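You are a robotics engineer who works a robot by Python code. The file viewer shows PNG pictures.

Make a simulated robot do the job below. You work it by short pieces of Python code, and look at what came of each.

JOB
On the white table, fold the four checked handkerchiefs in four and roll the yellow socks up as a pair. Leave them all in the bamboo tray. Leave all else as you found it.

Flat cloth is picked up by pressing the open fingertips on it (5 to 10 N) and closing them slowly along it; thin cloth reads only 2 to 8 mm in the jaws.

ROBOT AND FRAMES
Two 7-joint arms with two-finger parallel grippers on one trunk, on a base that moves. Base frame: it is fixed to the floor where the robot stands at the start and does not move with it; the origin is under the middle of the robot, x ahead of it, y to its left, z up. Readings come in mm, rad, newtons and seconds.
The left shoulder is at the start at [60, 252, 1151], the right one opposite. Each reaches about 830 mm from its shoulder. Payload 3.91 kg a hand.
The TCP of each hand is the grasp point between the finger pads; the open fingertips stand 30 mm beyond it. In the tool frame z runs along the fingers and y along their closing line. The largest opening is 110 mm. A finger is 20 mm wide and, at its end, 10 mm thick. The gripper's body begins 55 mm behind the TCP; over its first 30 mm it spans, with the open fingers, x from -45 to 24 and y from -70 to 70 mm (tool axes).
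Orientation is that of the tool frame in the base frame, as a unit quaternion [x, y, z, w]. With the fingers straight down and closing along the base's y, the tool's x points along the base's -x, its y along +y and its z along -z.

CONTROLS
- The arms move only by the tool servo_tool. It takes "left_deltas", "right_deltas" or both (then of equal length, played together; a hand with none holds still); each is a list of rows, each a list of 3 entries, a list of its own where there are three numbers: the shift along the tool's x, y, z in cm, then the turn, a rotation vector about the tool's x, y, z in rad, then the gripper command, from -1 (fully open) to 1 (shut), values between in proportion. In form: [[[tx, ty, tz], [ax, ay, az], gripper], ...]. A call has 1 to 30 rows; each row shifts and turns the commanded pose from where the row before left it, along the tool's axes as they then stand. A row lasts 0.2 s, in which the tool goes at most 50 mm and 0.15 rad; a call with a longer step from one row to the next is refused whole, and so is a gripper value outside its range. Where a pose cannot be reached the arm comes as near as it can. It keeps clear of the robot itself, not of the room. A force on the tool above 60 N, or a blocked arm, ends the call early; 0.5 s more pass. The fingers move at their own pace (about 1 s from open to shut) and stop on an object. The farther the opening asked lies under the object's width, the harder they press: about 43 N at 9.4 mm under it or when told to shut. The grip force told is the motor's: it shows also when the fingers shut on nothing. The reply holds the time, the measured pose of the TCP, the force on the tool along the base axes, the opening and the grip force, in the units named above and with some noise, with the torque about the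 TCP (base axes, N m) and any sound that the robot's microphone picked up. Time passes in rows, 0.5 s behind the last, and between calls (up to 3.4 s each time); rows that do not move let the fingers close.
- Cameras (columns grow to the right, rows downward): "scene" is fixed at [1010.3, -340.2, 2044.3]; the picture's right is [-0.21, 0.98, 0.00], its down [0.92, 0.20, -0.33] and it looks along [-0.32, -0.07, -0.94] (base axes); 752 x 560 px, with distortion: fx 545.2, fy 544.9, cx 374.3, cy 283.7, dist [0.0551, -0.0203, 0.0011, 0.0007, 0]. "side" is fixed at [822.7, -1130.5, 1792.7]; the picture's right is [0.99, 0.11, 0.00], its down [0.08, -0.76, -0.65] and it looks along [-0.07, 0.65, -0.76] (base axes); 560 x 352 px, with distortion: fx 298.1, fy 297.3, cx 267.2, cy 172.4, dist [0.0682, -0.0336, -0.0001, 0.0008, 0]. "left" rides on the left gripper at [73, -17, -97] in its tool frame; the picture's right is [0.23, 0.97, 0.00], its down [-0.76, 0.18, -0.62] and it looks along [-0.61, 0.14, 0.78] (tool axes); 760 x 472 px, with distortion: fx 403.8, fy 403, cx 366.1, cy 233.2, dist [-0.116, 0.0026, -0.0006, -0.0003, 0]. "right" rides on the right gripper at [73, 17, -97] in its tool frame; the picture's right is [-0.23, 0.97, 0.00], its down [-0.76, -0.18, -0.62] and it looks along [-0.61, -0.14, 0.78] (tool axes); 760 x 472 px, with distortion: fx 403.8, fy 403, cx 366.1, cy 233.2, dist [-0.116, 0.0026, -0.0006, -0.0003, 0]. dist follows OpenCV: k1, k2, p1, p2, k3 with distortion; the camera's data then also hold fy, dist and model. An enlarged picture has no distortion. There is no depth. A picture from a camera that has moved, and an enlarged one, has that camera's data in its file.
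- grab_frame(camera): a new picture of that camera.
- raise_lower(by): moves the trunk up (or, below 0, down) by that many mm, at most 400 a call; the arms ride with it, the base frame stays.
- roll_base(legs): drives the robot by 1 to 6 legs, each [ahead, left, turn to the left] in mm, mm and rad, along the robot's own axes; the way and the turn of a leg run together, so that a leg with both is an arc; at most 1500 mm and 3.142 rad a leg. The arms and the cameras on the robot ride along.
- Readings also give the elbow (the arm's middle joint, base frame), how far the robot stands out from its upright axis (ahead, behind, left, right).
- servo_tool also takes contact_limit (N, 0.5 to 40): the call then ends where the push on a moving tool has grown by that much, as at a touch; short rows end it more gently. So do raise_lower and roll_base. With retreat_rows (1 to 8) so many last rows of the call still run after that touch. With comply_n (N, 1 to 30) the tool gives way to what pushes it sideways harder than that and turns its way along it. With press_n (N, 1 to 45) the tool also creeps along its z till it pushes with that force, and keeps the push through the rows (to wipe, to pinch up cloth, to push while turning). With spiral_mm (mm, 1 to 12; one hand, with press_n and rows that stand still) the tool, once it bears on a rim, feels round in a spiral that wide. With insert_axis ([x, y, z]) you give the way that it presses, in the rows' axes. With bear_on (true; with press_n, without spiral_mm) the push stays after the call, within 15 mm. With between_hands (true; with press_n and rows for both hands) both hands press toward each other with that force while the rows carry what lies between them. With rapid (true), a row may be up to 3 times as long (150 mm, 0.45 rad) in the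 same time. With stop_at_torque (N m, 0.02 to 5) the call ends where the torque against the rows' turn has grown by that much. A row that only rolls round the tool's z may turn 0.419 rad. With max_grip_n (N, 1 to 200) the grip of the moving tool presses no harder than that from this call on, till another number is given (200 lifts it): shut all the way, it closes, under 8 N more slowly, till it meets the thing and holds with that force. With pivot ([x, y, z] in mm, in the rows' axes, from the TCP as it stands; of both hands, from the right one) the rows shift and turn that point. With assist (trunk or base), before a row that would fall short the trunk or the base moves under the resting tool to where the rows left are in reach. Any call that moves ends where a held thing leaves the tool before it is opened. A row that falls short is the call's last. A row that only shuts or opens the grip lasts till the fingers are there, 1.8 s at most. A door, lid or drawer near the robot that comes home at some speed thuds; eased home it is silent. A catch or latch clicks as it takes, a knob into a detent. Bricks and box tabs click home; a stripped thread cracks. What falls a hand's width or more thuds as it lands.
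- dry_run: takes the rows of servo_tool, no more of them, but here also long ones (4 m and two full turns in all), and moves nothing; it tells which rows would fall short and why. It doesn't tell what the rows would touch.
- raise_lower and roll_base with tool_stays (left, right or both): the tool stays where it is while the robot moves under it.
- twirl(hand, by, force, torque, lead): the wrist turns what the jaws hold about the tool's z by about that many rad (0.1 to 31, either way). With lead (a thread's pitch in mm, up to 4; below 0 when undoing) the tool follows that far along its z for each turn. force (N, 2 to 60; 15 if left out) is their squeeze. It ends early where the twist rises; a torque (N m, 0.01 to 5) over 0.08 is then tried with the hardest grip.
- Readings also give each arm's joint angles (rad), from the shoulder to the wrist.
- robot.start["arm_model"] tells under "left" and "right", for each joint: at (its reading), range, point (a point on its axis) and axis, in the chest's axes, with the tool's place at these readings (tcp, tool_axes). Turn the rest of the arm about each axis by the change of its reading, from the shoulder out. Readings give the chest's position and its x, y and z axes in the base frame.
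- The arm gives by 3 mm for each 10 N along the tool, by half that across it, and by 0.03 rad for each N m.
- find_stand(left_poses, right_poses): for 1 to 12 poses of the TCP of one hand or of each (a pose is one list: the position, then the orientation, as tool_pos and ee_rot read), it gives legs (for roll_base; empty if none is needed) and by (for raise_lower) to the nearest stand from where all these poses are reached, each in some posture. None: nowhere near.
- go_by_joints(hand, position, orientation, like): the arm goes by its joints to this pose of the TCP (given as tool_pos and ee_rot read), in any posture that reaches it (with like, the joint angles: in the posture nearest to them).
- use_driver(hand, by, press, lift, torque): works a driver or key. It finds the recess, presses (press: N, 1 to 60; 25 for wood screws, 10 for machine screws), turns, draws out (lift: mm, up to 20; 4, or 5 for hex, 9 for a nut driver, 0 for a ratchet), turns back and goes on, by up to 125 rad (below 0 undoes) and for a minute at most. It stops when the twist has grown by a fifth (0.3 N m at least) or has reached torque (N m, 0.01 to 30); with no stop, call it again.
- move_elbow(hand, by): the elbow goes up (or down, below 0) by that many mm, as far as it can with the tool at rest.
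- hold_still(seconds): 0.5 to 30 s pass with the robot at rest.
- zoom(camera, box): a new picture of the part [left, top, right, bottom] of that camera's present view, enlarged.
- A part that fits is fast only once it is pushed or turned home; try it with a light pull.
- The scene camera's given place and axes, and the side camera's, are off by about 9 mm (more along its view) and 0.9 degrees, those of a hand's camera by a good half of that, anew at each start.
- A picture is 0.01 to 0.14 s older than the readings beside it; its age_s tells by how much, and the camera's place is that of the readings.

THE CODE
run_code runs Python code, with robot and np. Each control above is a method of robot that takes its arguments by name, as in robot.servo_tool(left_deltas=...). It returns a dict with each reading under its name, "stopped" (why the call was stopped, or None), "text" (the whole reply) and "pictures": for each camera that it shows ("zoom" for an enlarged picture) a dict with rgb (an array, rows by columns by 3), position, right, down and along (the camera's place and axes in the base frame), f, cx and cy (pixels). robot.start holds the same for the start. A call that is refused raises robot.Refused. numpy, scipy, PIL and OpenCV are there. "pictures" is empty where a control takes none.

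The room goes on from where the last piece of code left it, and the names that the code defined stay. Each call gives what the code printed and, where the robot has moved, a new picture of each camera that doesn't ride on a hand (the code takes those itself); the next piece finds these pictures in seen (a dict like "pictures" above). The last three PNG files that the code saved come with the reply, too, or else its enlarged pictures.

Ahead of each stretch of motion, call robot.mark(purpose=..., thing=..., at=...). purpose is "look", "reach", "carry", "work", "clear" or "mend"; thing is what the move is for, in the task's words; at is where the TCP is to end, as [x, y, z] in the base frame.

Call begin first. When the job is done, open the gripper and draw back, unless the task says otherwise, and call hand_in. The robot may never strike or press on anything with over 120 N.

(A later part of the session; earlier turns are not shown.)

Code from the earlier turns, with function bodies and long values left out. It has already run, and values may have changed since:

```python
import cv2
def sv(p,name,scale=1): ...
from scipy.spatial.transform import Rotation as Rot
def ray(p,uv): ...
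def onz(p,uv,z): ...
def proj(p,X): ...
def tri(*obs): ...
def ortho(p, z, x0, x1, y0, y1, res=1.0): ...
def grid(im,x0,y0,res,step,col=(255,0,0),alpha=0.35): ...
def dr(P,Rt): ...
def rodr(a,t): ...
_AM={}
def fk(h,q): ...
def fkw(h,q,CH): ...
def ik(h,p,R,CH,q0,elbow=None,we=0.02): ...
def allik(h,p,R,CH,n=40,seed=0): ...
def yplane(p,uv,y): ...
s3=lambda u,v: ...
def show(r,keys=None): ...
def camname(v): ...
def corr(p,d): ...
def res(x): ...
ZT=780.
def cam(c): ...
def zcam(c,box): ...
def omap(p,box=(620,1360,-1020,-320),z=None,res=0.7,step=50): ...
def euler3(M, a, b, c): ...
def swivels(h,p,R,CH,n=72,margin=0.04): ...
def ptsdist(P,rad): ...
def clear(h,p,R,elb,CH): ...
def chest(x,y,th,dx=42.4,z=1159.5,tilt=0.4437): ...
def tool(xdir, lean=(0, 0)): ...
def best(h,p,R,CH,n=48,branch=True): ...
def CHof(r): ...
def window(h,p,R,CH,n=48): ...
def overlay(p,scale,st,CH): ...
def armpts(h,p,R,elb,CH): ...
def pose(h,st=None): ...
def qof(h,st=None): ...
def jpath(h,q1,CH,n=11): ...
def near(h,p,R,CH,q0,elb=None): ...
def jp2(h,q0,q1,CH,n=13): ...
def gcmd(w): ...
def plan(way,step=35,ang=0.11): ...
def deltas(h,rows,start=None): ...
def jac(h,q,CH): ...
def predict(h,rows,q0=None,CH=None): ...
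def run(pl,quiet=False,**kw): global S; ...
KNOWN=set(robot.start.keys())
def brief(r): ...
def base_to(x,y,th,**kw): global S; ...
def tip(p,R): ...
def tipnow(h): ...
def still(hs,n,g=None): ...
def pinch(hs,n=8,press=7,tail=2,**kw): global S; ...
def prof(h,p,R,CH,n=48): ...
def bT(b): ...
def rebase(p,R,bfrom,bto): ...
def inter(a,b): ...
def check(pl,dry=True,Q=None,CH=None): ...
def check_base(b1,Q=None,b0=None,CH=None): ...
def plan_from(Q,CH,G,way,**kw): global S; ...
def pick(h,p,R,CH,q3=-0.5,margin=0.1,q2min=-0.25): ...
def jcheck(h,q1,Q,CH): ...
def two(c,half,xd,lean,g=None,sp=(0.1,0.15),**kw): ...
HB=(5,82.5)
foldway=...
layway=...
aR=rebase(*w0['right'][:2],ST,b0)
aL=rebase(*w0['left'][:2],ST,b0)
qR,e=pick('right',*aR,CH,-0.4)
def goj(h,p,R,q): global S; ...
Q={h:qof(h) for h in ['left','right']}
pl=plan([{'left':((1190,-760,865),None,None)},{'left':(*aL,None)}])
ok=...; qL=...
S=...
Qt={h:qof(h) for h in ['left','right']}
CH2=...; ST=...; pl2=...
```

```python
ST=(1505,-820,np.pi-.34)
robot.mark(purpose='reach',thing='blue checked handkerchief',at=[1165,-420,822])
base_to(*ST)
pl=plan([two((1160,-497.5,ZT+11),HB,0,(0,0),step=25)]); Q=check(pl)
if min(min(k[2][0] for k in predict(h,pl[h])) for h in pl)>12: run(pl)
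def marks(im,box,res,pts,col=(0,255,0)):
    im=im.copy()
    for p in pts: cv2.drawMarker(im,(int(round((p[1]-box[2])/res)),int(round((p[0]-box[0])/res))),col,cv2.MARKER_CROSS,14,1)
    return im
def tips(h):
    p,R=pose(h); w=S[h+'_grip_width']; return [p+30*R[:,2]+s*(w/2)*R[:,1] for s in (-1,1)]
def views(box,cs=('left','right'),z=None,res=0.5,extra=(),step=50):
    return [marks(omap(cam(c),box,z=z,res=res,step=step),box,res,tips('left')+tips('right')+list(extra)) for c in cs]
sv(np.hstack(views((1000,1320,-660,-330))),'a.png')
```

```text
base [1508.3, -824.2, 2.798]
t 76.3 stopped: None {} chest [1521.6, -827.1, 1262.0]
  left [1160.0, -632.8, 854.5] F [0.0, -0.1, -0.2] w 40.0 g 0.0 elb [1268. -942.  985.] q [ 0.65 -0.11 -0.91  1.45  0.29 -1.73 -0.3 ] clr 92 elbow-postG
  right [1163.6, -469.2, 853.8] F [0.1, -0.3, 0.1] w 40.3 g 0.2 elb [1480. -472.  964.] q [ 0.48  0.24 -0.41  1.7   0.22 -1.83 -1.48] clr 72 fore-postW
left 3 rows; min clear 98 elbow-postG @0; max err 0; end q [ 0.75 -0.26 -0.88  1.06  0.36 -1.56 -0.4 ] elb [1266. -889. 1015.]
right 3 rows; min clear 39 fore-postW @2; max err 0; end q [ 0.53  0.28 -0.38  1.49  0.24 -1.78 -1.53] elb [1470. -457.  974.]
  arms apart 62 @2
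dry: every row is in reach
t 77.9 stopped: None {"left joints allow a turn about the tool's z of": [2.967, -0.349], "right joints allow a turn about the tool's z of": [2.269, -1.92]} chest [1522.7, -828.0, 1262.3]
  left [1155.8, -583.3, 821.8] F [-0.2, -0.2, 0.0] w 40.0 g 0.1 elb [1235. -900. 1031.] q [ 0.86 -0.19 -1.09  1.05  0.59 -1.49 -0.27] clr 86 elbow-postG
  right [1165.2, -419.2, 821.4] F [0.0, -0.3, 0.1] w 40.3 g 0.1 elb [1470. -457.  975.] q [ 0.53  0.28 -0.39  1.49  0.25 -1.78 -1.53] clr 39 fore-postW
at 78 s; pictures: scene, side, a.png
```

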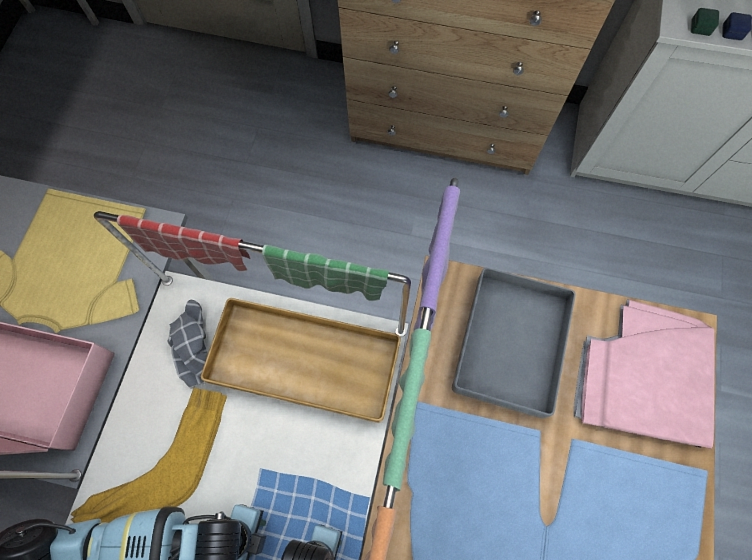

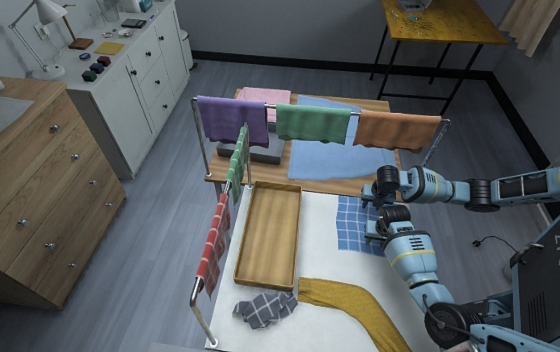

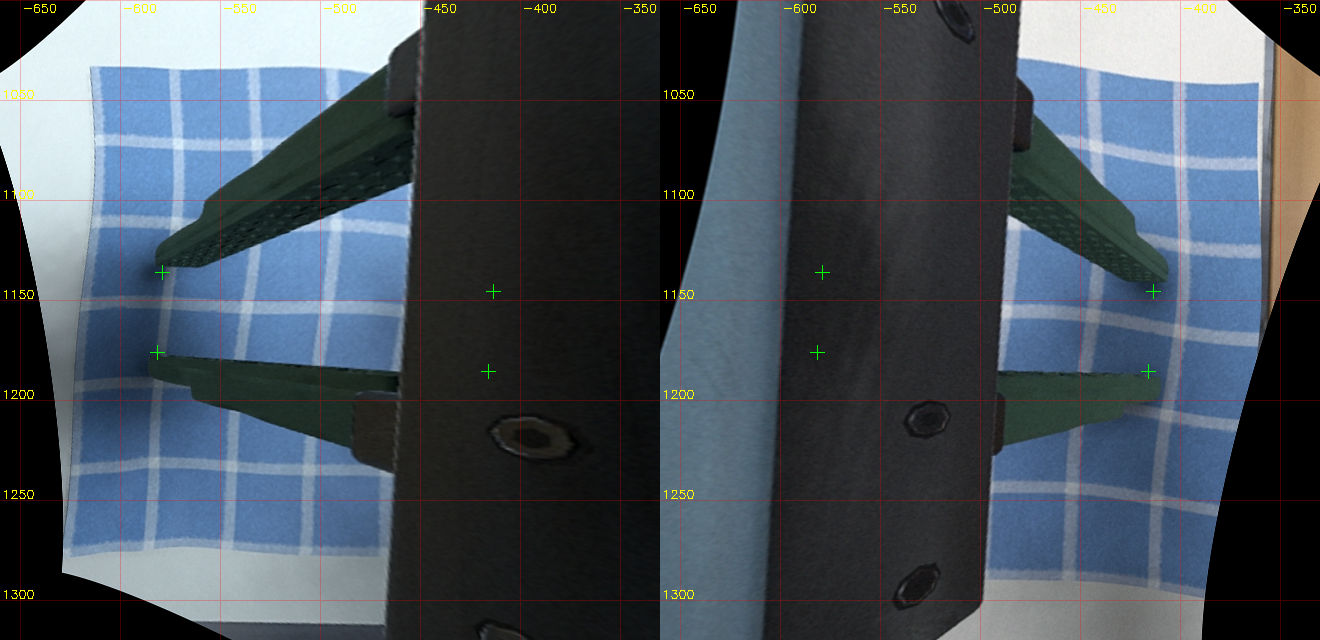

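```python
def press(hs,n=6,f=7):
    global S
    r=robot.servo_tool(**still(hs,n),press_n=f); S=r; brief(r); print('tips',[tipnow(h) for h in hs]); return r
def brief(r):
    print('t',r['time_s'],'stopped:',r['stopped'],{k:v for k,v in r.items() if k not in KNOWN and 'allow a turn' not in k}, 'chest',r['chest position'])
    CH=CHof(r)
    for h in ['left','right']:
        p,R=pose(h,r); c=clear(h,p,R,np.array(r[h+'_elbow']),CH)
        print(' ',h,'tip',(p+30*R[:,2]).round(1),'F',r[h+'_contact_force'],'w',r[h+'_grip_width'],'g',r[h+'_grip_force'],'elb',np.round(r[h+'_elbow']),'q',np.array(r[h+'_joint angles']),'clr %.0f %s'%c)
robot.mark(purpose='work',thing='blue checked handkerchief',at=[1165,-419,810])
press(['left','right'])
pinch(['left','right'],n=4,tail=1)
sv(cam('left'),'b.png',1.2); sv(cam('right'),'c.png',1.2)
def predict(h,rows,q0=None,CH=None):
    CH=CH or CHof(S); q=(qof(h) if q0 is None else q0).copy(); rg=_AM[h][5]; out=[]
    for p2,R2,g in rows:
        for it in range(10):
            J,p,R,P=jac(h,q,CH); e=np.r_[p2-p,200*Rot.from_matrix(R2@R.T).as_rotvec()]
            dq=J.T@np.linalg.solve(J@J.T+25*np.eye(6),e)
            qn=q+dq; A=[];bb=[]
            for i in range(7):
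                if qn[i]<rg[i,0]+.05: A.append(np.eye(7)[i]); bb.append(rg[i,0]+.05-q[i])
                if qn[i]>rg[i,1]-.05: A.append(np.eye(7)[i]); bb.append(rg[i,1]-.05-q[i])
            if qn[1]+0.38*qn[0]<0.137: A.append(np.array([.38,1,0,0,0,0,0])); bb.append(0.137-q[1]-.38*q[0])
            if A:
                J2=np.vstack([J,2000*np.array(A)]); dq=J2.T@np.linalg.solve(J2@J2.T+25*np.eye(len(J2)),np.r_[e,2000*np.array(bb)])
            q=np.clip(q+dq*min(1,0.3/(np.abs(dq).max()+1e-9)),rg[:,0]+.03,rg[:,1]-.03)
        p,R,P=fkw(h,q,CH); out.append((q.copy(),P[3],clear(h,p,R,P[3],CH),np.linalg.norm(p-p2)))
    return out
foldway=[two((1160,-497.5,ZT+40),HB,0,(0,0),step=20),two((1145,-520,ZT+90),HB,0,(-0.1,0),step=25),two((1100,-555,ZT+130),HB,0,(-0.2,0),sp=(0.03,0.05),step=25),two((1040,-570,ZT+132),HB,0,(-0.3,0),sp=(0,0),step=25)]
layway=[two((x,-570,ZT+z),HB,0,(-l,0),sp=(0,0),step=18) for x,z,l in [(1050,105,.35),(1085,66,.4),(1125,34,.45),(1160,17,.5),(1185,12,.5)]]
pl=plan(foldway+layway); check(pl)
```

```text
t 79.3 stopped: None {'left_mean force': [-0.2, -0.25, 1.67], 'right_mean force': [0.23, -0.12, 2.69]} chest [1523.9, -829.3, 1262.5]
  left tip [1156.1 -579.3  779.5] F [-0.1, -2.3, 10.5] w 40.0 g 0.1 elb [1239. -895. 1032.] q [ 0.85 -0.2  -1.1   0.99  0.59 -1.45 -0.29] clr 92 elbow-postG
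  right tip [1165.7 -413.5  782.2] F [0.4, 0.8, 8.4] w 40.3 g 0.2 elb [1471. -457.  975.] q [ 0.53  0.28 -0.39  1.46  0.24 -1.75 -1.53] clr 39 fore-postW
tips [array([1156.07, -579.25,  779.46]), array([1165.67, -413.49,  782.16])]
t 86.2 stopped: None {'left_mean force': [-0.85, 0.36, 6.86], 'right_mean force': [0.98, -1.2, 6.75]} chest [1523.7, -828.9, 1262.3]
  left tip [1155.9 -578.8  779.6] F [-1.1, 0.5, 7.1] w 2.2 g 5.1 elb [1239. -896. 1031.] q [ 0.85 -0.2  -1.1   1.    0.58 -1.45 -0.29] clr 91 elbow-postG
  right tip [1165.2 -413.8  782.2] F [1.9, -0.1, 8.5] w 1.9 g 7.1 elb [1471. -457.  974.] q [ 0.53  0.28 -0.39  1.46  0.24 -1.75 -1.53] clr 39 fore-postW
left 25 rows; min clear 2 elbow-postG @11; max err 0; end q [ 0.75 -0.02 -1.43  1.5   0.1  -1.71  0.09] elb [1246. -958.  993.]
right 25 rows; min clear 22 hand-towel @5; max err 0; end q [ 0.08  0.3  -0.26  1.94  0.28 -1.28 -1.5 ] elb [1606. -493.  939.]
  arms apart 62 @4
dry: every row is in reach
at 86 s; pictures: scene, side, b.png, c.png
```

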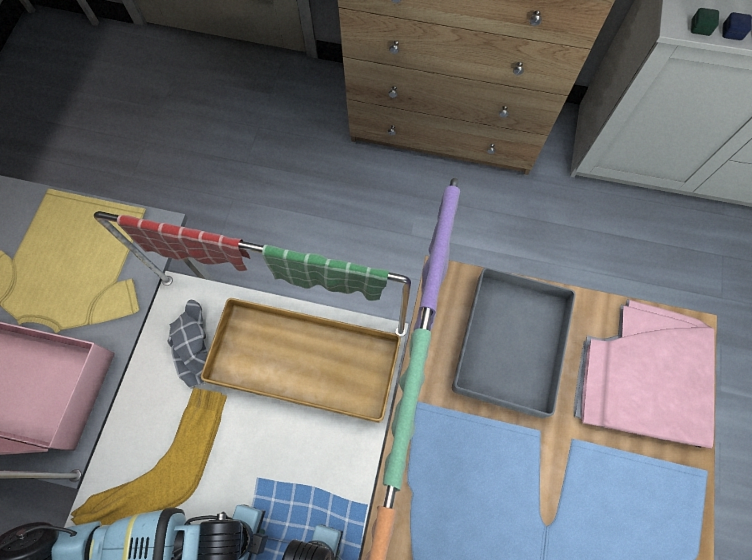

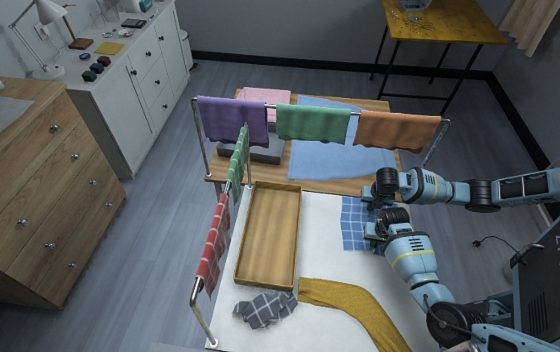

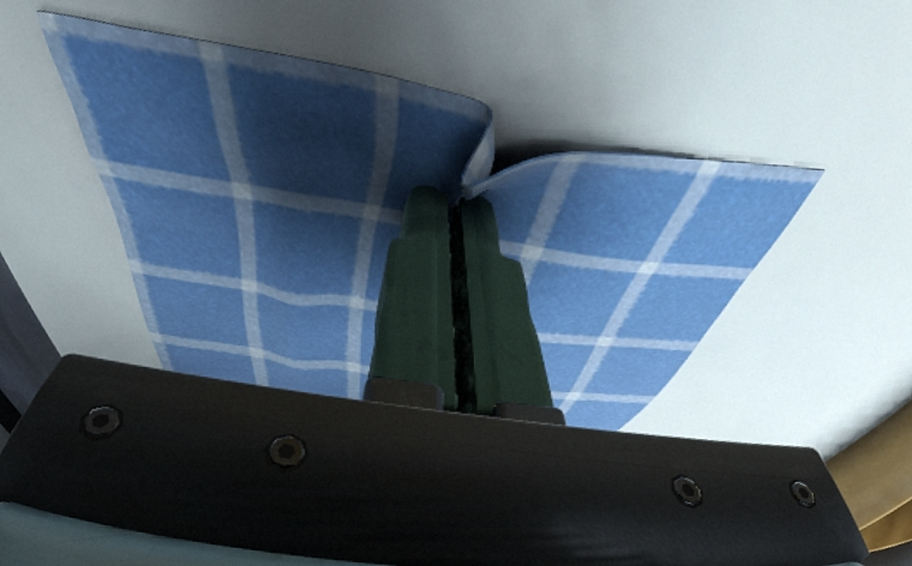

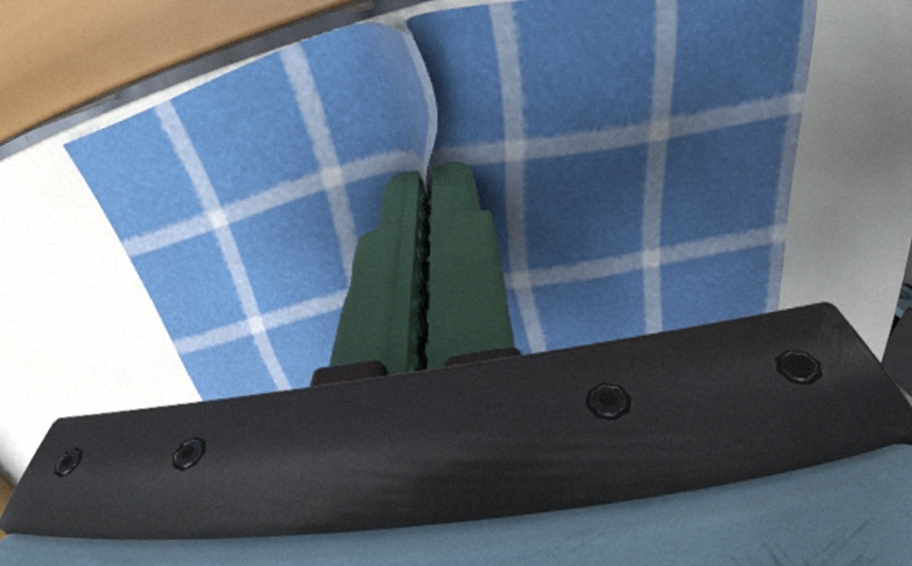

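```python
for yc,x0,l0 in [(-555,1050,0.15),(-545,1050,0.2),(-555,1040,0.1),(-545,1060,0.1)]:
    foldway=[two((1160,-497.5,ZT+40),HB,0,(0,0),step=20,n=3),two((1145,-520,ZT+85),HB,0,(-0.05,0),step=25),two((1100,yc+8,ZT+120),HB,0,(-l0*.8,0),sp=(0.05,0.1),step=25),two((x0,yc,ZT+125),HB,0,(-l0,0),sp=(0.03,0.05),step=25)]
    layway=[two((x0+x,yc,ZT+z),HB,0,(-l,0),sp=(0.03,0.05),step=18) for x,z,l in [(10,103,l0+.05),(45,66,.3),(85,34,.38),(120,17,.45),(145,12,.5)]]
    print(yc,x0,l0); pl=plan(foldway+layway); check(pl,False)
```

```text
-555 1050 0.15
left 24 rows; min clear 17 elbow-postG @10; max err 0; end q [ 0.74 -0.05 -1.43  1.48  0.08 -1.69  0.1 ] elb [1253. -949.  993.]
right 24 rows; min clear 24 hand-towel @6; max err 0; end q [ 0.06  0.34 -0.26  1.96  0.25 -1.27 -1.48] elb [1615. -484.  943.]
  arms apart 62 @7
-545 1050 0.2
left 24 rows; min clear 24 elbow-postG @10; max err 0; end q [ 0.75 -0.08 -1.44  1.43  0.09 -1.67  0.11] elb [1254. -939.  996.]
right 24 rows; min clear 20 hand-towel @7; max err 0; end q [ 0.06  0.35 -0.24  1.95  0.27 -1.27 -1.5 ] elb [1615. -481.  944.]
  arms apart 62 @7
-555 1040 0.1
left 26 rows; min clear 19 elbow-postG @12; max err 0; end q [ 0.75 -0.05 -1.42  1.46  0.09 -1.67  0.09] elb [1250. -950.  994.]
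right 26 rows; min clear 24 hand-towel @6; max err 0; end q [ 0.12  0.41 -0.35  1.93  0.28 -1.25 -1.38] elb [1605. -458.  951.]
  arms apart 62 @7
-545 1060 0.1
left 25 rows; min clear 28 elbow-postG @10; max err 0; end q [ 0.74 -0.09 -1.45  1.45  0.08 -1.69  0.12] elb [1258. -938.  994.]
right 25 rows; min clear 20 hand-towel @7; max err 0; end q [ 0.05  0.41 -0.28  1.98  0.29 -1.25 -1.44] elb [1626. -465.  950.]
  arms apart 62 @7
at 86 s; pictures: none, as the robot has not moved
```

```python
yc,x0,l0=-550,1055,0.12
foldway=[two((1160,-497.5,ZT+5),HB,0,(0,0),n=2),two((1160,-497.5,ZT+40),HB,0,(0,0),step=20),two((1145,-520,ZT+85),HB,0,(-0.05,0),step=25),two((1100,yc+6,ZT+120),HB,0,(-l0*.8,0),sp=(0.05,0.1),step=25),two((x0,yc,ZT+128),HB,0,(-l0,0),sp=(0.03,0.05),step=25)]
layway=[two((x0+x,yc,ZT+z),HB,0,(-l,0),sp=(0.03,0.05),step=18) for x,z,l in [(10,103,l0+.05),(45,66,.3),(85,34,.38),(120,17,.45),(145,12,.5)]]
robot.mark(purpose='work',thing='blue checked handkerchief',at=[1058,-472,938])
r=run(plan(foldway))
sv(cam('left'),'b.png',1.2); sv(cam('right'),'c.png',1.2); sv(zcam('side',[300,170,420,270]),'a.png',2)
```

```text
t 89.6 stopped: None {} chest [1522.9, -828.1, 1262.3]
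  left tip [1049.9 -632.6  904.3] F [0.1, 1.1, -0.2] w 1.9 g 4.7 elb [1174. -927. 1076.] q [ 1.05 -0.05 -0.99  1.21  0.64 -1.74 -0.34] clr 24 elbow-postG
  right tip [1060.8 -466.2  903.7] F [0.2, -0.9, 0.0] w 1.9 g 7.5 elb [1379. -476. 1024.] q [ 0.82  0.13 -0.39  1.38  0.32 -1.87 -1.49] clr 26 hand-towel
at 90 s; pictures: scene, side, b.png, c.png, a.png
```

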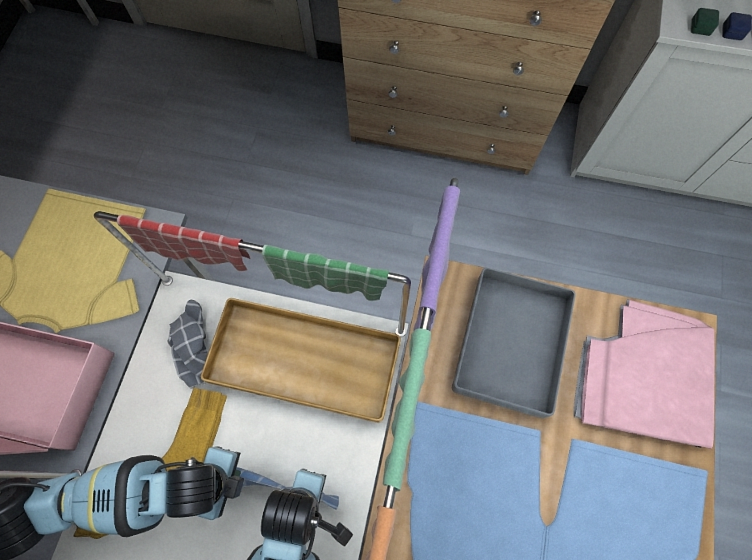

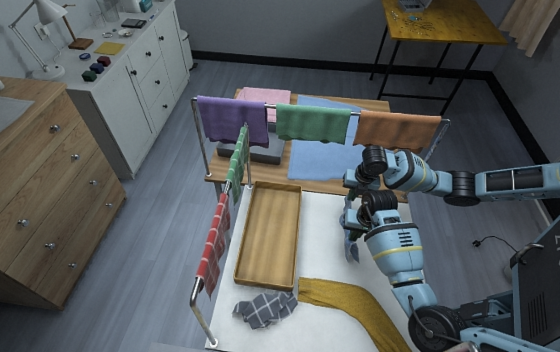

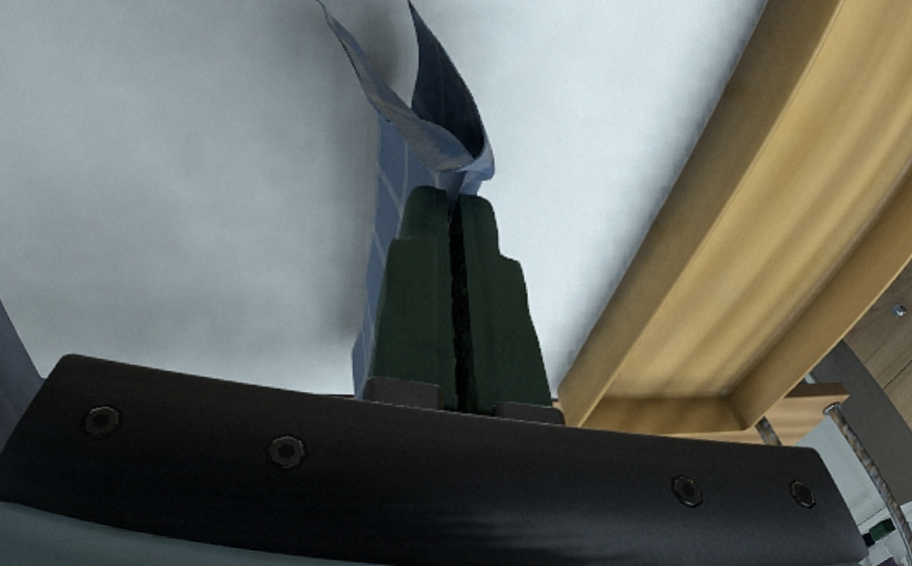

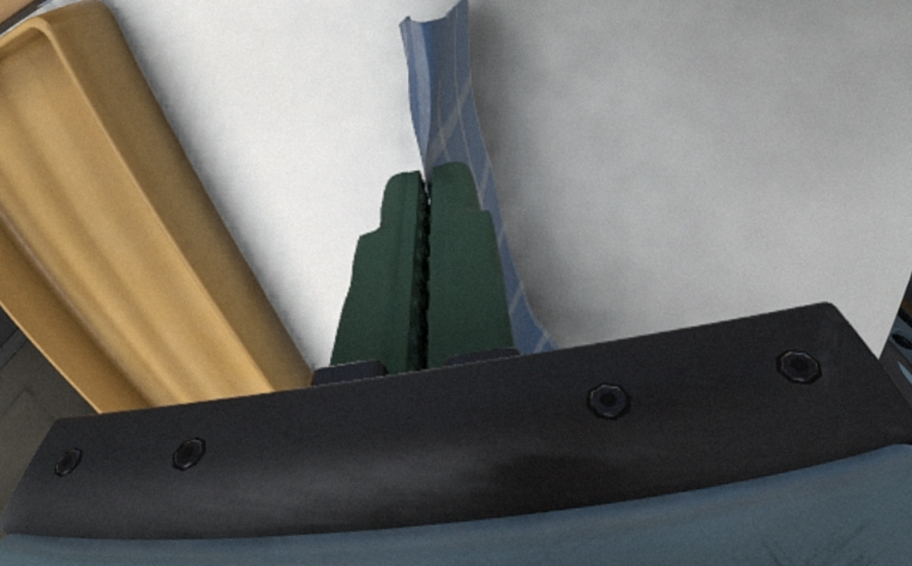

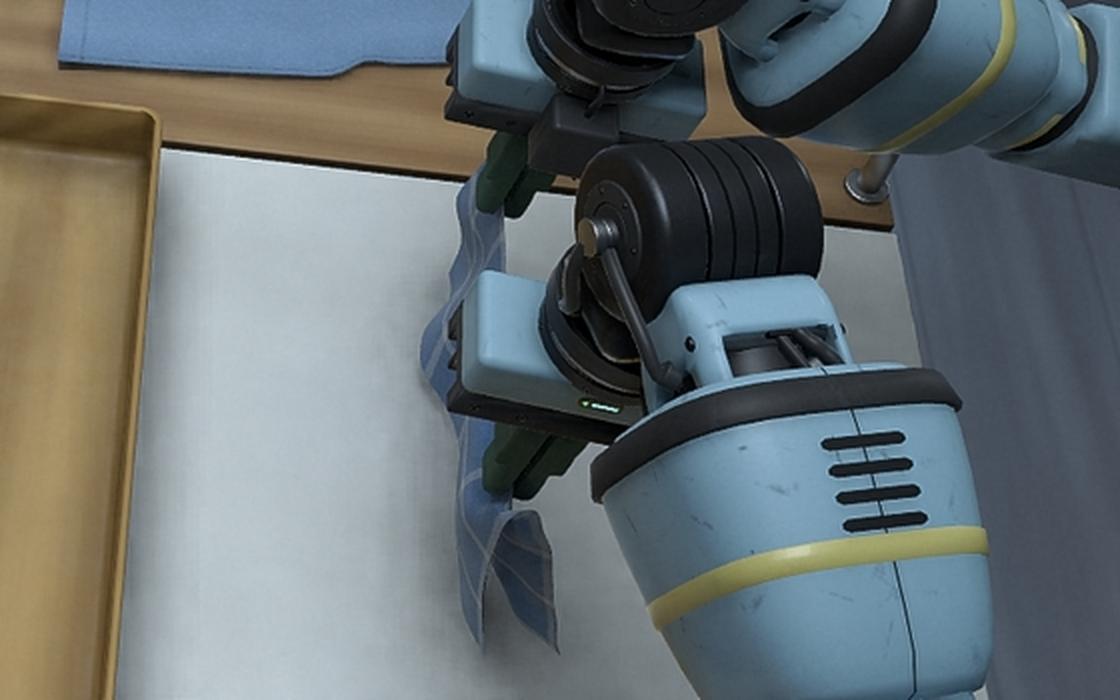

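```python
layway=[two((x0+x,yc,ZT+z),HB,0,(-l,0),sp=(0.03,0.05),step=16) for x,z,l in [(5,112,.15),(30,97,.22),(58,76,.3),(86,50,.38),(114,28,.45),(140,15,.5),(155,11,.5)]]
pl=plan(layway); check(pl,False)
robot.mark(purpose='work',thing='blue checked handkerchief',at=[1230,-470,817])
r=run(pl)
box=(1000,1320,-720,-380)
sv(np.hstack(views(box)),'b.png'); sv(omap(cam('scene'),box,res=0.5),'c.png'); sv(zcam('side',[310,180,430,280]),'a.png',2)
```

```text
left 15 rows; min clear 23 elbow-postG @0; max err 0; end q [ 0.72 -0.08 -1.45  1.47  0.07 -1.7   0.12] elb [1259. -943.  991.]
right 15 rows; min clear 30 hand-towel @0; max err 0; end q [ 0.02  0.38 -0.25  1.99  0.27 -1.26 -1.47] elb [1631. -476.  946.]
  arms apart 69 @7
t 93.9 stopped: None {} chest [1522.9, -828.2, 1262.3]
  left tip [1205.4 -632.6  790.8] F [-0.3, 0.2, 0.0] w 1.9 g 4.7 elb [1259. -943.  991.] q [ 0.73 -0.08 -1.46  1.48  0.07 -1.7   0.13] clr 83 elbow-postG
  right tip [1214.3 -468.4  791.2] F [-0.1, -0.3, 0.0] w 1.9 g 7.3 elb [1631. -482.  944.] q [ 0.01  0.36 -0.24  2.    0.27 -1.26 -1.48] clr 35 hand-postW
at 94 s; pictures: scene, side, b.png, c.png, a.png
```

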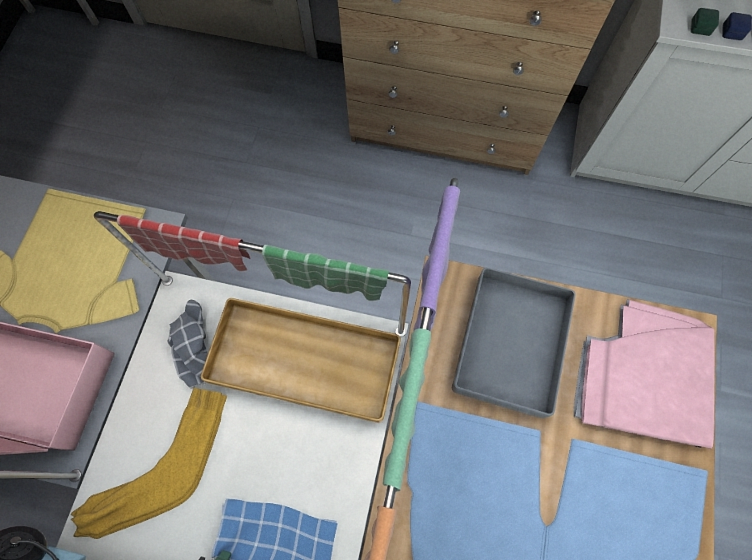

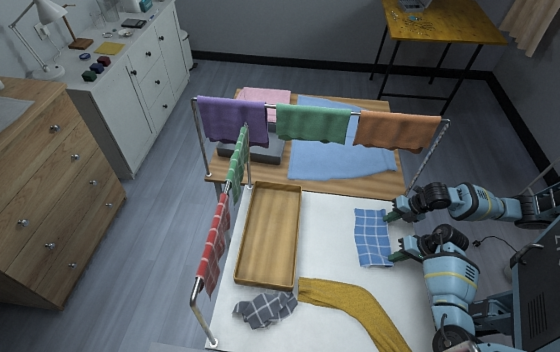

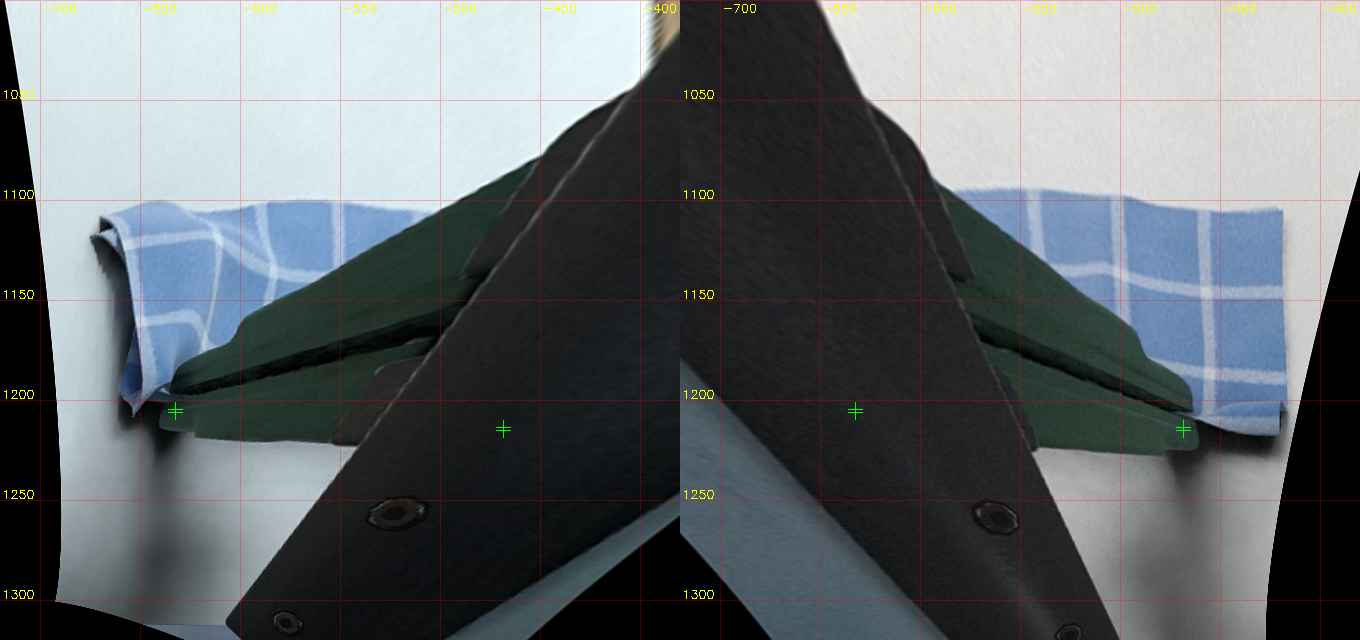

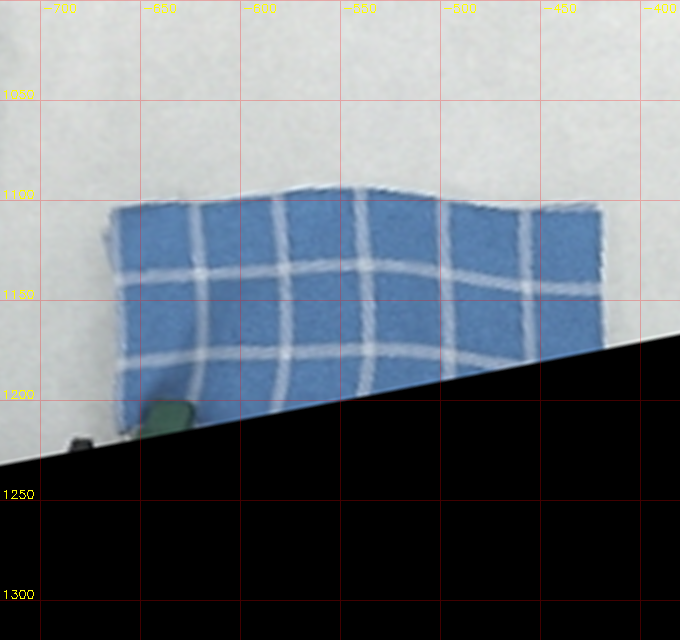

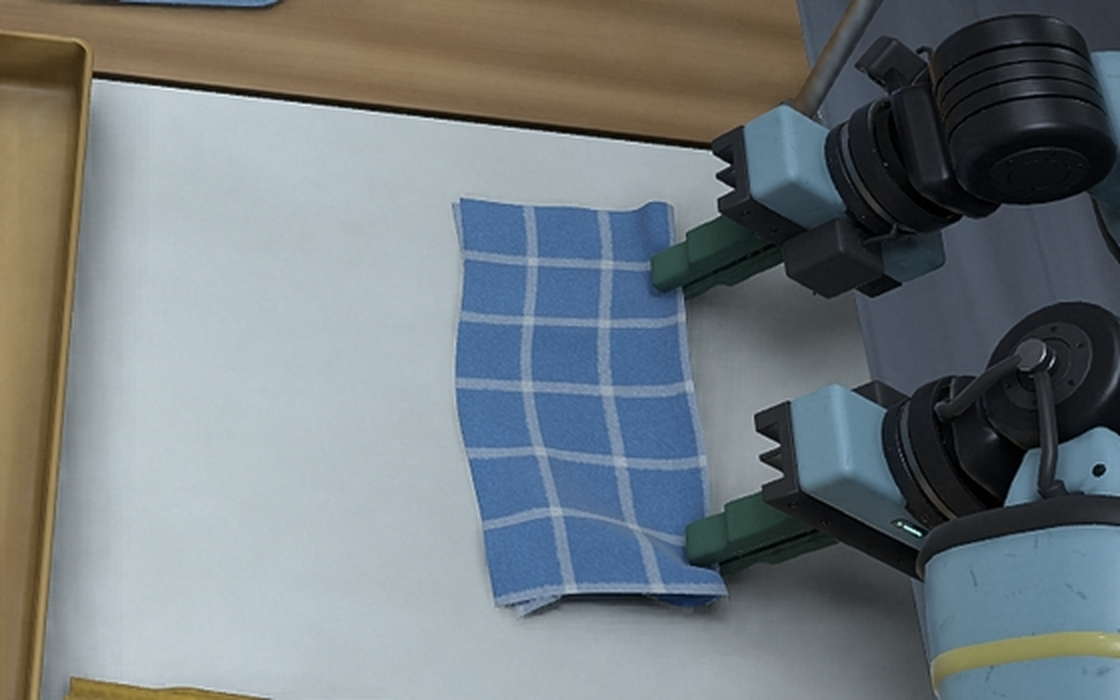

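```python
sv(cam('left'),'c.png',1.3)
pL,RL=pose('left'); pR,RR=pose('right')
pl=plan([{'left':(pL+[2,0,3],None,gcmd(18)),'right':(pR+[2,0,3],None,gcmd(18)),'n':2},{'left':(pL+[20,0,30],None,gcmd(22)),'right':(pR+[14,-4,30],None,gcmd(22)),'n':3}]); check(pl,False)
robot.mark(purpose='clear',thing='blue checked handkerchief',at=list(pR+[14,-4,30]))
r=run(pl)
sv(cam('left'),'b.png',1.3); sv(zcam('side',[340,195,410,280]),'a.png',2)
```

```text
left 5 rows; min clear 83 elbow-postG @0; max err 0; end q [ 0.73 -0.09 -1.46  1.57  0.07 -1.81  0.14] elb [1260. -938.  992.]
right 5 rows; min clear 35 hand-postW @1; max err 0; end q [-0.01  0.38 -0.22  2.12  0.28 -1.35 -1.46] elb [1640. -478.  947.]
  arms apart 65 @4
t 95.9 stopped: None {} chest [1522.8, -828.1, 1262.3]
  left tip [1224.8 -633.1  820.6] F [-0.1, 0.2, -0.1] w 21.1 g 0.1 elb [1260. -939.  991.] q [ 0.73 -0.09 -1.45  1.58  0.07 -1.81  0.13] clr 86 elbow-postG
  right tip [1228.2 -472.8  821. ] F [0.1, -0.2, -0.2] w 21.1 g 0.0 elb [1640. -477.  948.] q [-0.01  0.38 -0.23  2.12  0.28 -1.35 -1.45] clr 36 hand-postW
at 96 s; pictures: scene, side, c.png, b.png, a.png
```

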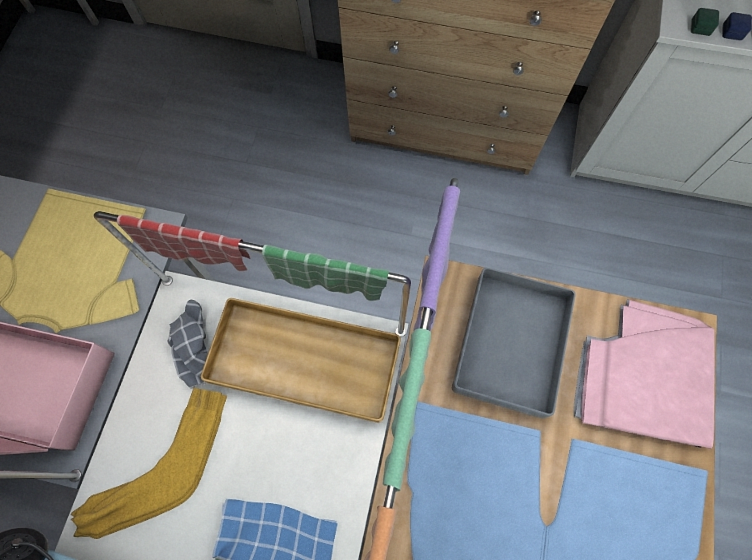

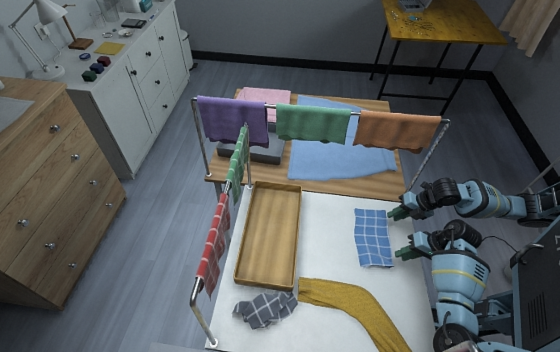

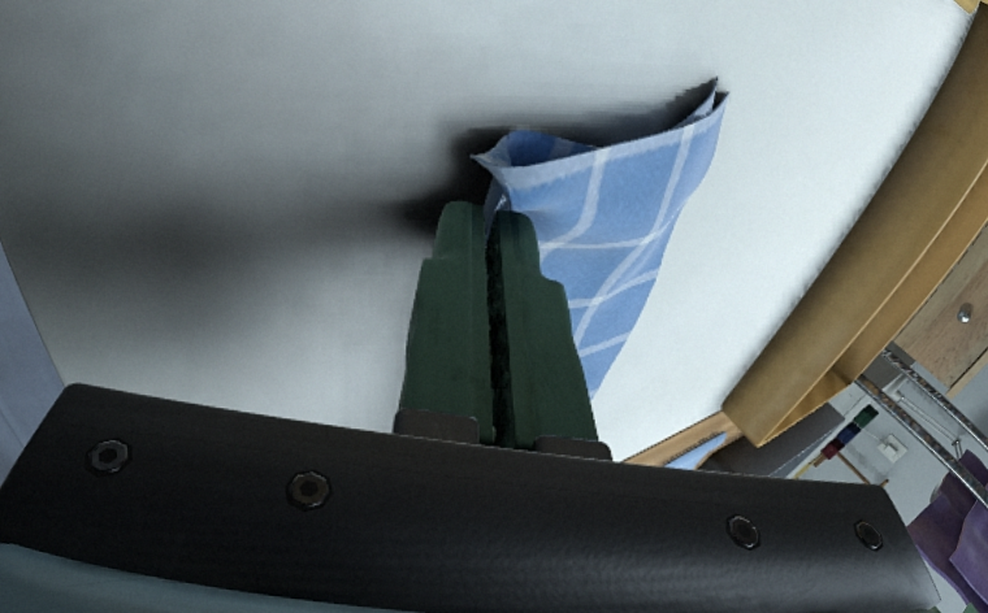

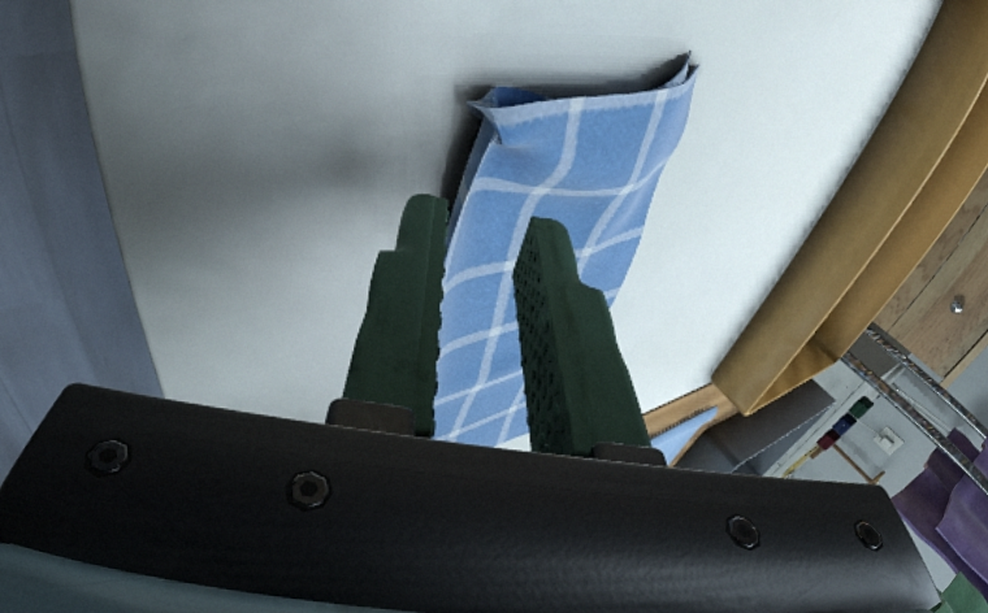

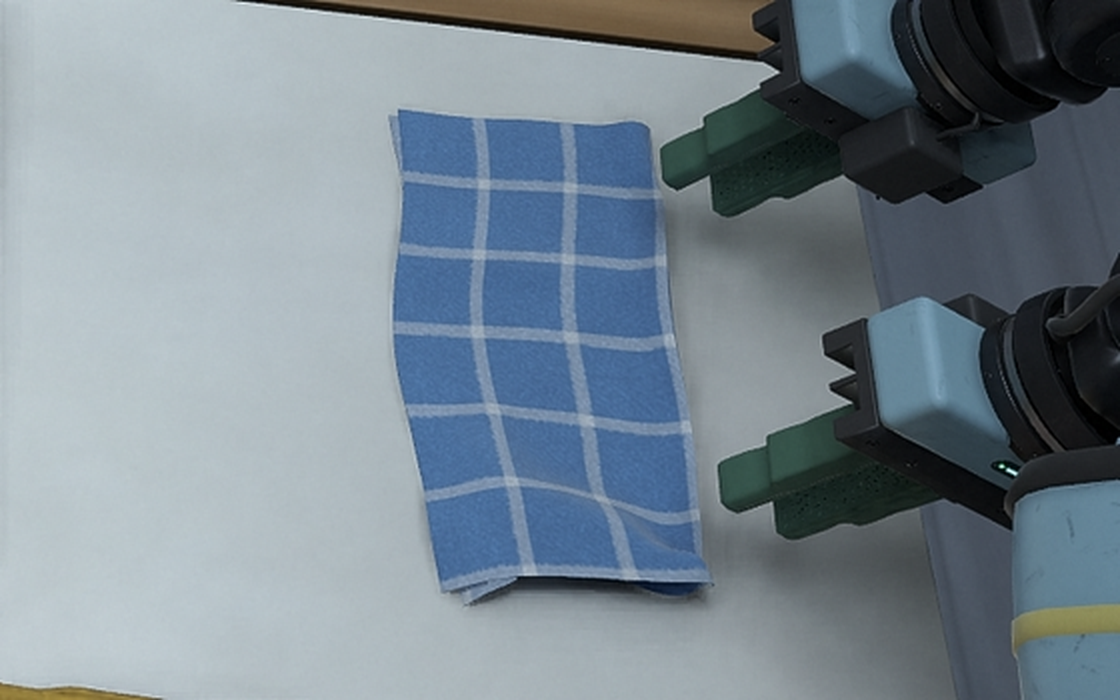

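```python
box=(1050,1260,-700,-380)
sv(np.vstack([omap(cam('side'),box,z=ZT+4,res=0.4,step=20),omap(cam('scene'),box,z=ZT+4,res=0.4,step=20)]),'a.png')
def rx(a,R): return Rot.from_euler('x',a).as_matrix()@R
def rz(a,R): return Rot.from_euler('z',a).as_matrix()@R
def ry(a,R): return Rot.from_euler('y',a).as_matrix()@R
def T(p,R,g=None): return (tip(p,R),R,g)
R2=tool(0.0,(-0.3,0)); RpL=tool(-np.pi/2+0.2,(-0.5,0.1))
pl=plan([{'left':T((1235,-700,850),RpL,gcmd(40)),'right':T((1200,-490,845),rz(0.9,tool(0,(-0.25,0.25))),gcmd(34))},{'left':T((1235,-760,860),RpL),'right':T((1160,-538,825),R2,gcmd(46))},{'right':T((1155,-540,ZT+12),R2)}]); Q=check(pl)
CH=CHof(S)
pl2=plan_from(Q,CH,None,[{'right':T((1155,-540,ZT+60),R2)},{'right':T((1100,-540,ZT+170),R2)}]); Q2=check(pl2,False,Q,CH)
for ST in [(1430,-740,np.pi-0.05),(1420,-760,np.pi-0.05)]:
    CH2=check_base(ST,Q2)
    pl3=plan_from(Q2,CH2,None,[{'right':T((785,-440,ZT+170),R2)},{'right':T((785,-400,ZT+125),R2)},{'right':T((785,-510,ZT+15),rx(0.4,R2))}]); Q3=check(pl3,False,Q2,CH2)
```

```text
left 16 rows; min clear 73 elbow-postG @3; max err 0; end q [ 0.59  0.28 -1.4   2.16 -0.03 -1.95  0.35] elb [ 1255. -1066.   969.]
right 16 rows; min clear 39 hand-postW @0; max err 0; end q [ 0.26  0.04 -0.28  1.77  0.09 -1.59 -0.04] elb [1522. -555.  934.]
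  arms apart 78 @0
dry: every row is in reach
right 6 rows; min clear 81 fore-towel @5; max err 0; end q [ 0.68  0.19 -0.48  1.84  0.41 -1.93  0.27] elb [1418. -472.  995.]
  arms apart 112 @0
base move left min 77 elbow-postG end 77 [1165. -756.  886.]
base move right min 35 elbow-towel end 35 [ 965. -583.  979.]
right 14 rows; min clear -8 fore-towel @8; max err 15; end q [ 1.09 -0.09 -0.65  0.42 -0.02 -1.17  0.38] elb [1150. -519. 1092.]
  arms apart 151 @13
base move left min 65 fore-postG end 65 [1155. -776.  886.]
base move right min 51 elbow-postW end 52 [ 955. -603.  979.]
right 14 rows; min clear -8 hand-towel @8; max err 0; end q [ 1.15 -0.11 -0.62  0.24 -0.01 -1.06  0.36] elb [1130. -546. 1112.]
  arms apart 153 @13
at 96 s; pictures: scene, side, a.png
```

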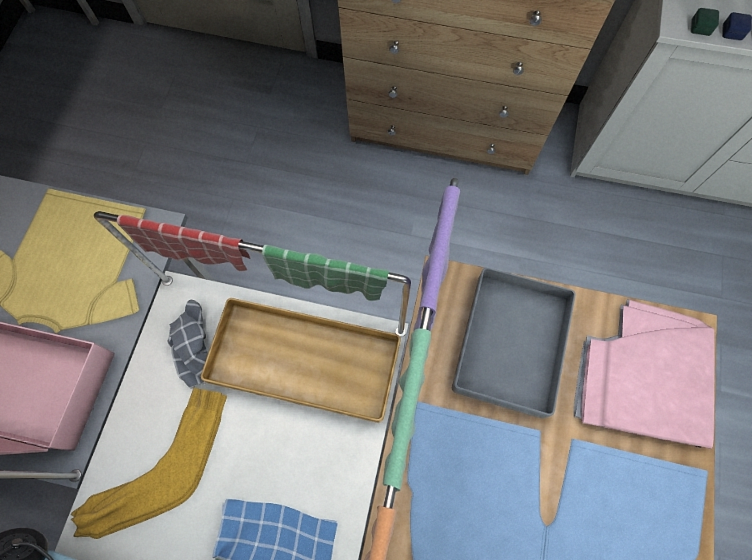

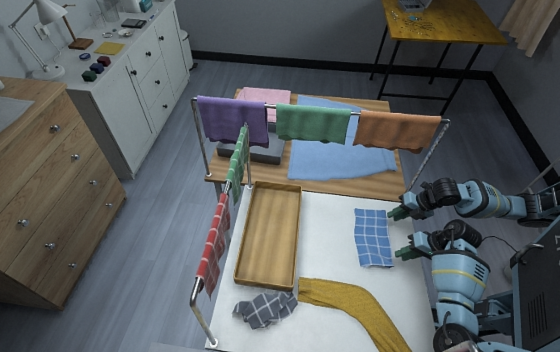

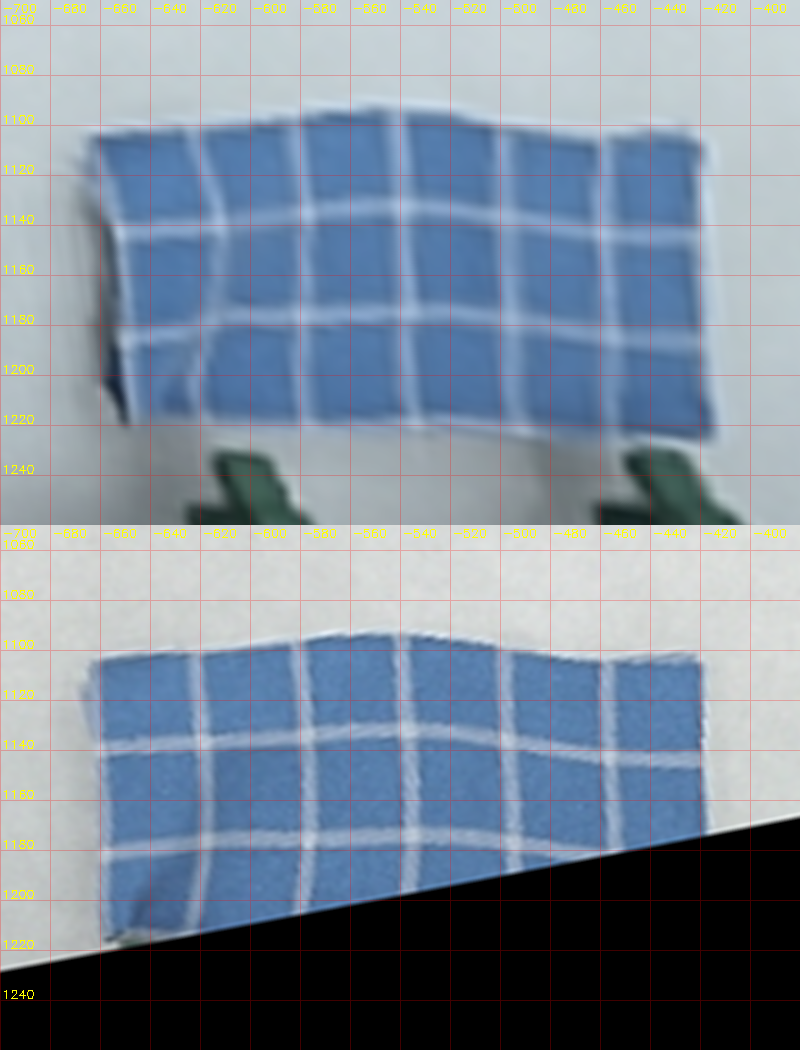

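```python
R2=tool(0.03,(-0.35,0))
pl=plan([{'left':T((1235,-700,850),RpL,gcmd(40)),'right':T((1200,-490,845),rz(0.9,tool(0,(-0.25,0.25))),gcmd(34)),'ang':.14},{'left':T((1235,-760,860),RpL),'right':T((1166,-538,822),R2,gcmd(46)),'ang':.14},{'right':T((1159,-538.5,ZT+14),R2)}]); Q=check(pl)
robot.mark(purpose='reach',thing='blue checked handkerchief',at=list(tip((1157,-538,ZT+4),R2)))
run(pl)
press(['right'])
sv(cam('right'),'b.png',1.2)
```

```text
left 13 rows; min clear 73 elbow-postG @3; max err 0; end q [ 0.59  0.28 -1.4   2.16 -0.03 -1.95  0.35] elb [ 1255. -1066.   969.]
right 13 rows; min clear 40 hand-postW @0; max err 0; end q [ 0.21  0.06 -0.28  1.82  0.1  -1.54 -0.07] elb [1537. -554.  931.]
  arms apart 80 @0
dry: every row is in reach
t 99.0 stopped: None {} chest [1522.7, -828.0, 1262.2]
  left tip [1234.9 -759.6  860.6] F [0.0, 0.2, -0.1] w 40.0 g 0.0 elb [ 1253. -1065.   970.] q [ 0.6   0.27 -1.41  2.16 -0.02 -1.95  0.35] clr 80 elbow-postG
  right tip [1158.5 -538.8  793.9] F [0.2, -0.2, 0.1] w 45.9 g 0.0 elb [1531. -592.  931.] q [ 0.19 -0.07 -0.18  1.82  0.   -1.54 -0.2 ] clr 148 wrist-towel
t 100.3 stopped: None {'left_mean force': [-0.05, 0.19, -0.06], 'right_mean force': [0.46, -0.29, 1.49]} chest [1523.4, -828.4, 1262.3]
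  left tip [1235.4 -759.6  860.7] F [0.0, 0.3, -0.1] w 40.0 g 0.0 elb [ 1253. -1065.   970.] q [ 0.6   0.27 -1.41  2.16 -0.02 -1.95  0.35] clr 80 elbow-postG
  right tip [1154.8 -538.9  785.5] F [1.5, -0.1, 6.4] w 45.9 g 0.0 elb [1530. -591.  931.] q [ 0.19 -0.07 -0.17  1.78  0.01 -1.51 -0.21] clr 150 wrist-towel
tips [array([1154.79, -538.92,  785.5 ])]
at 100 s; pictures: scene, side, b.png
```

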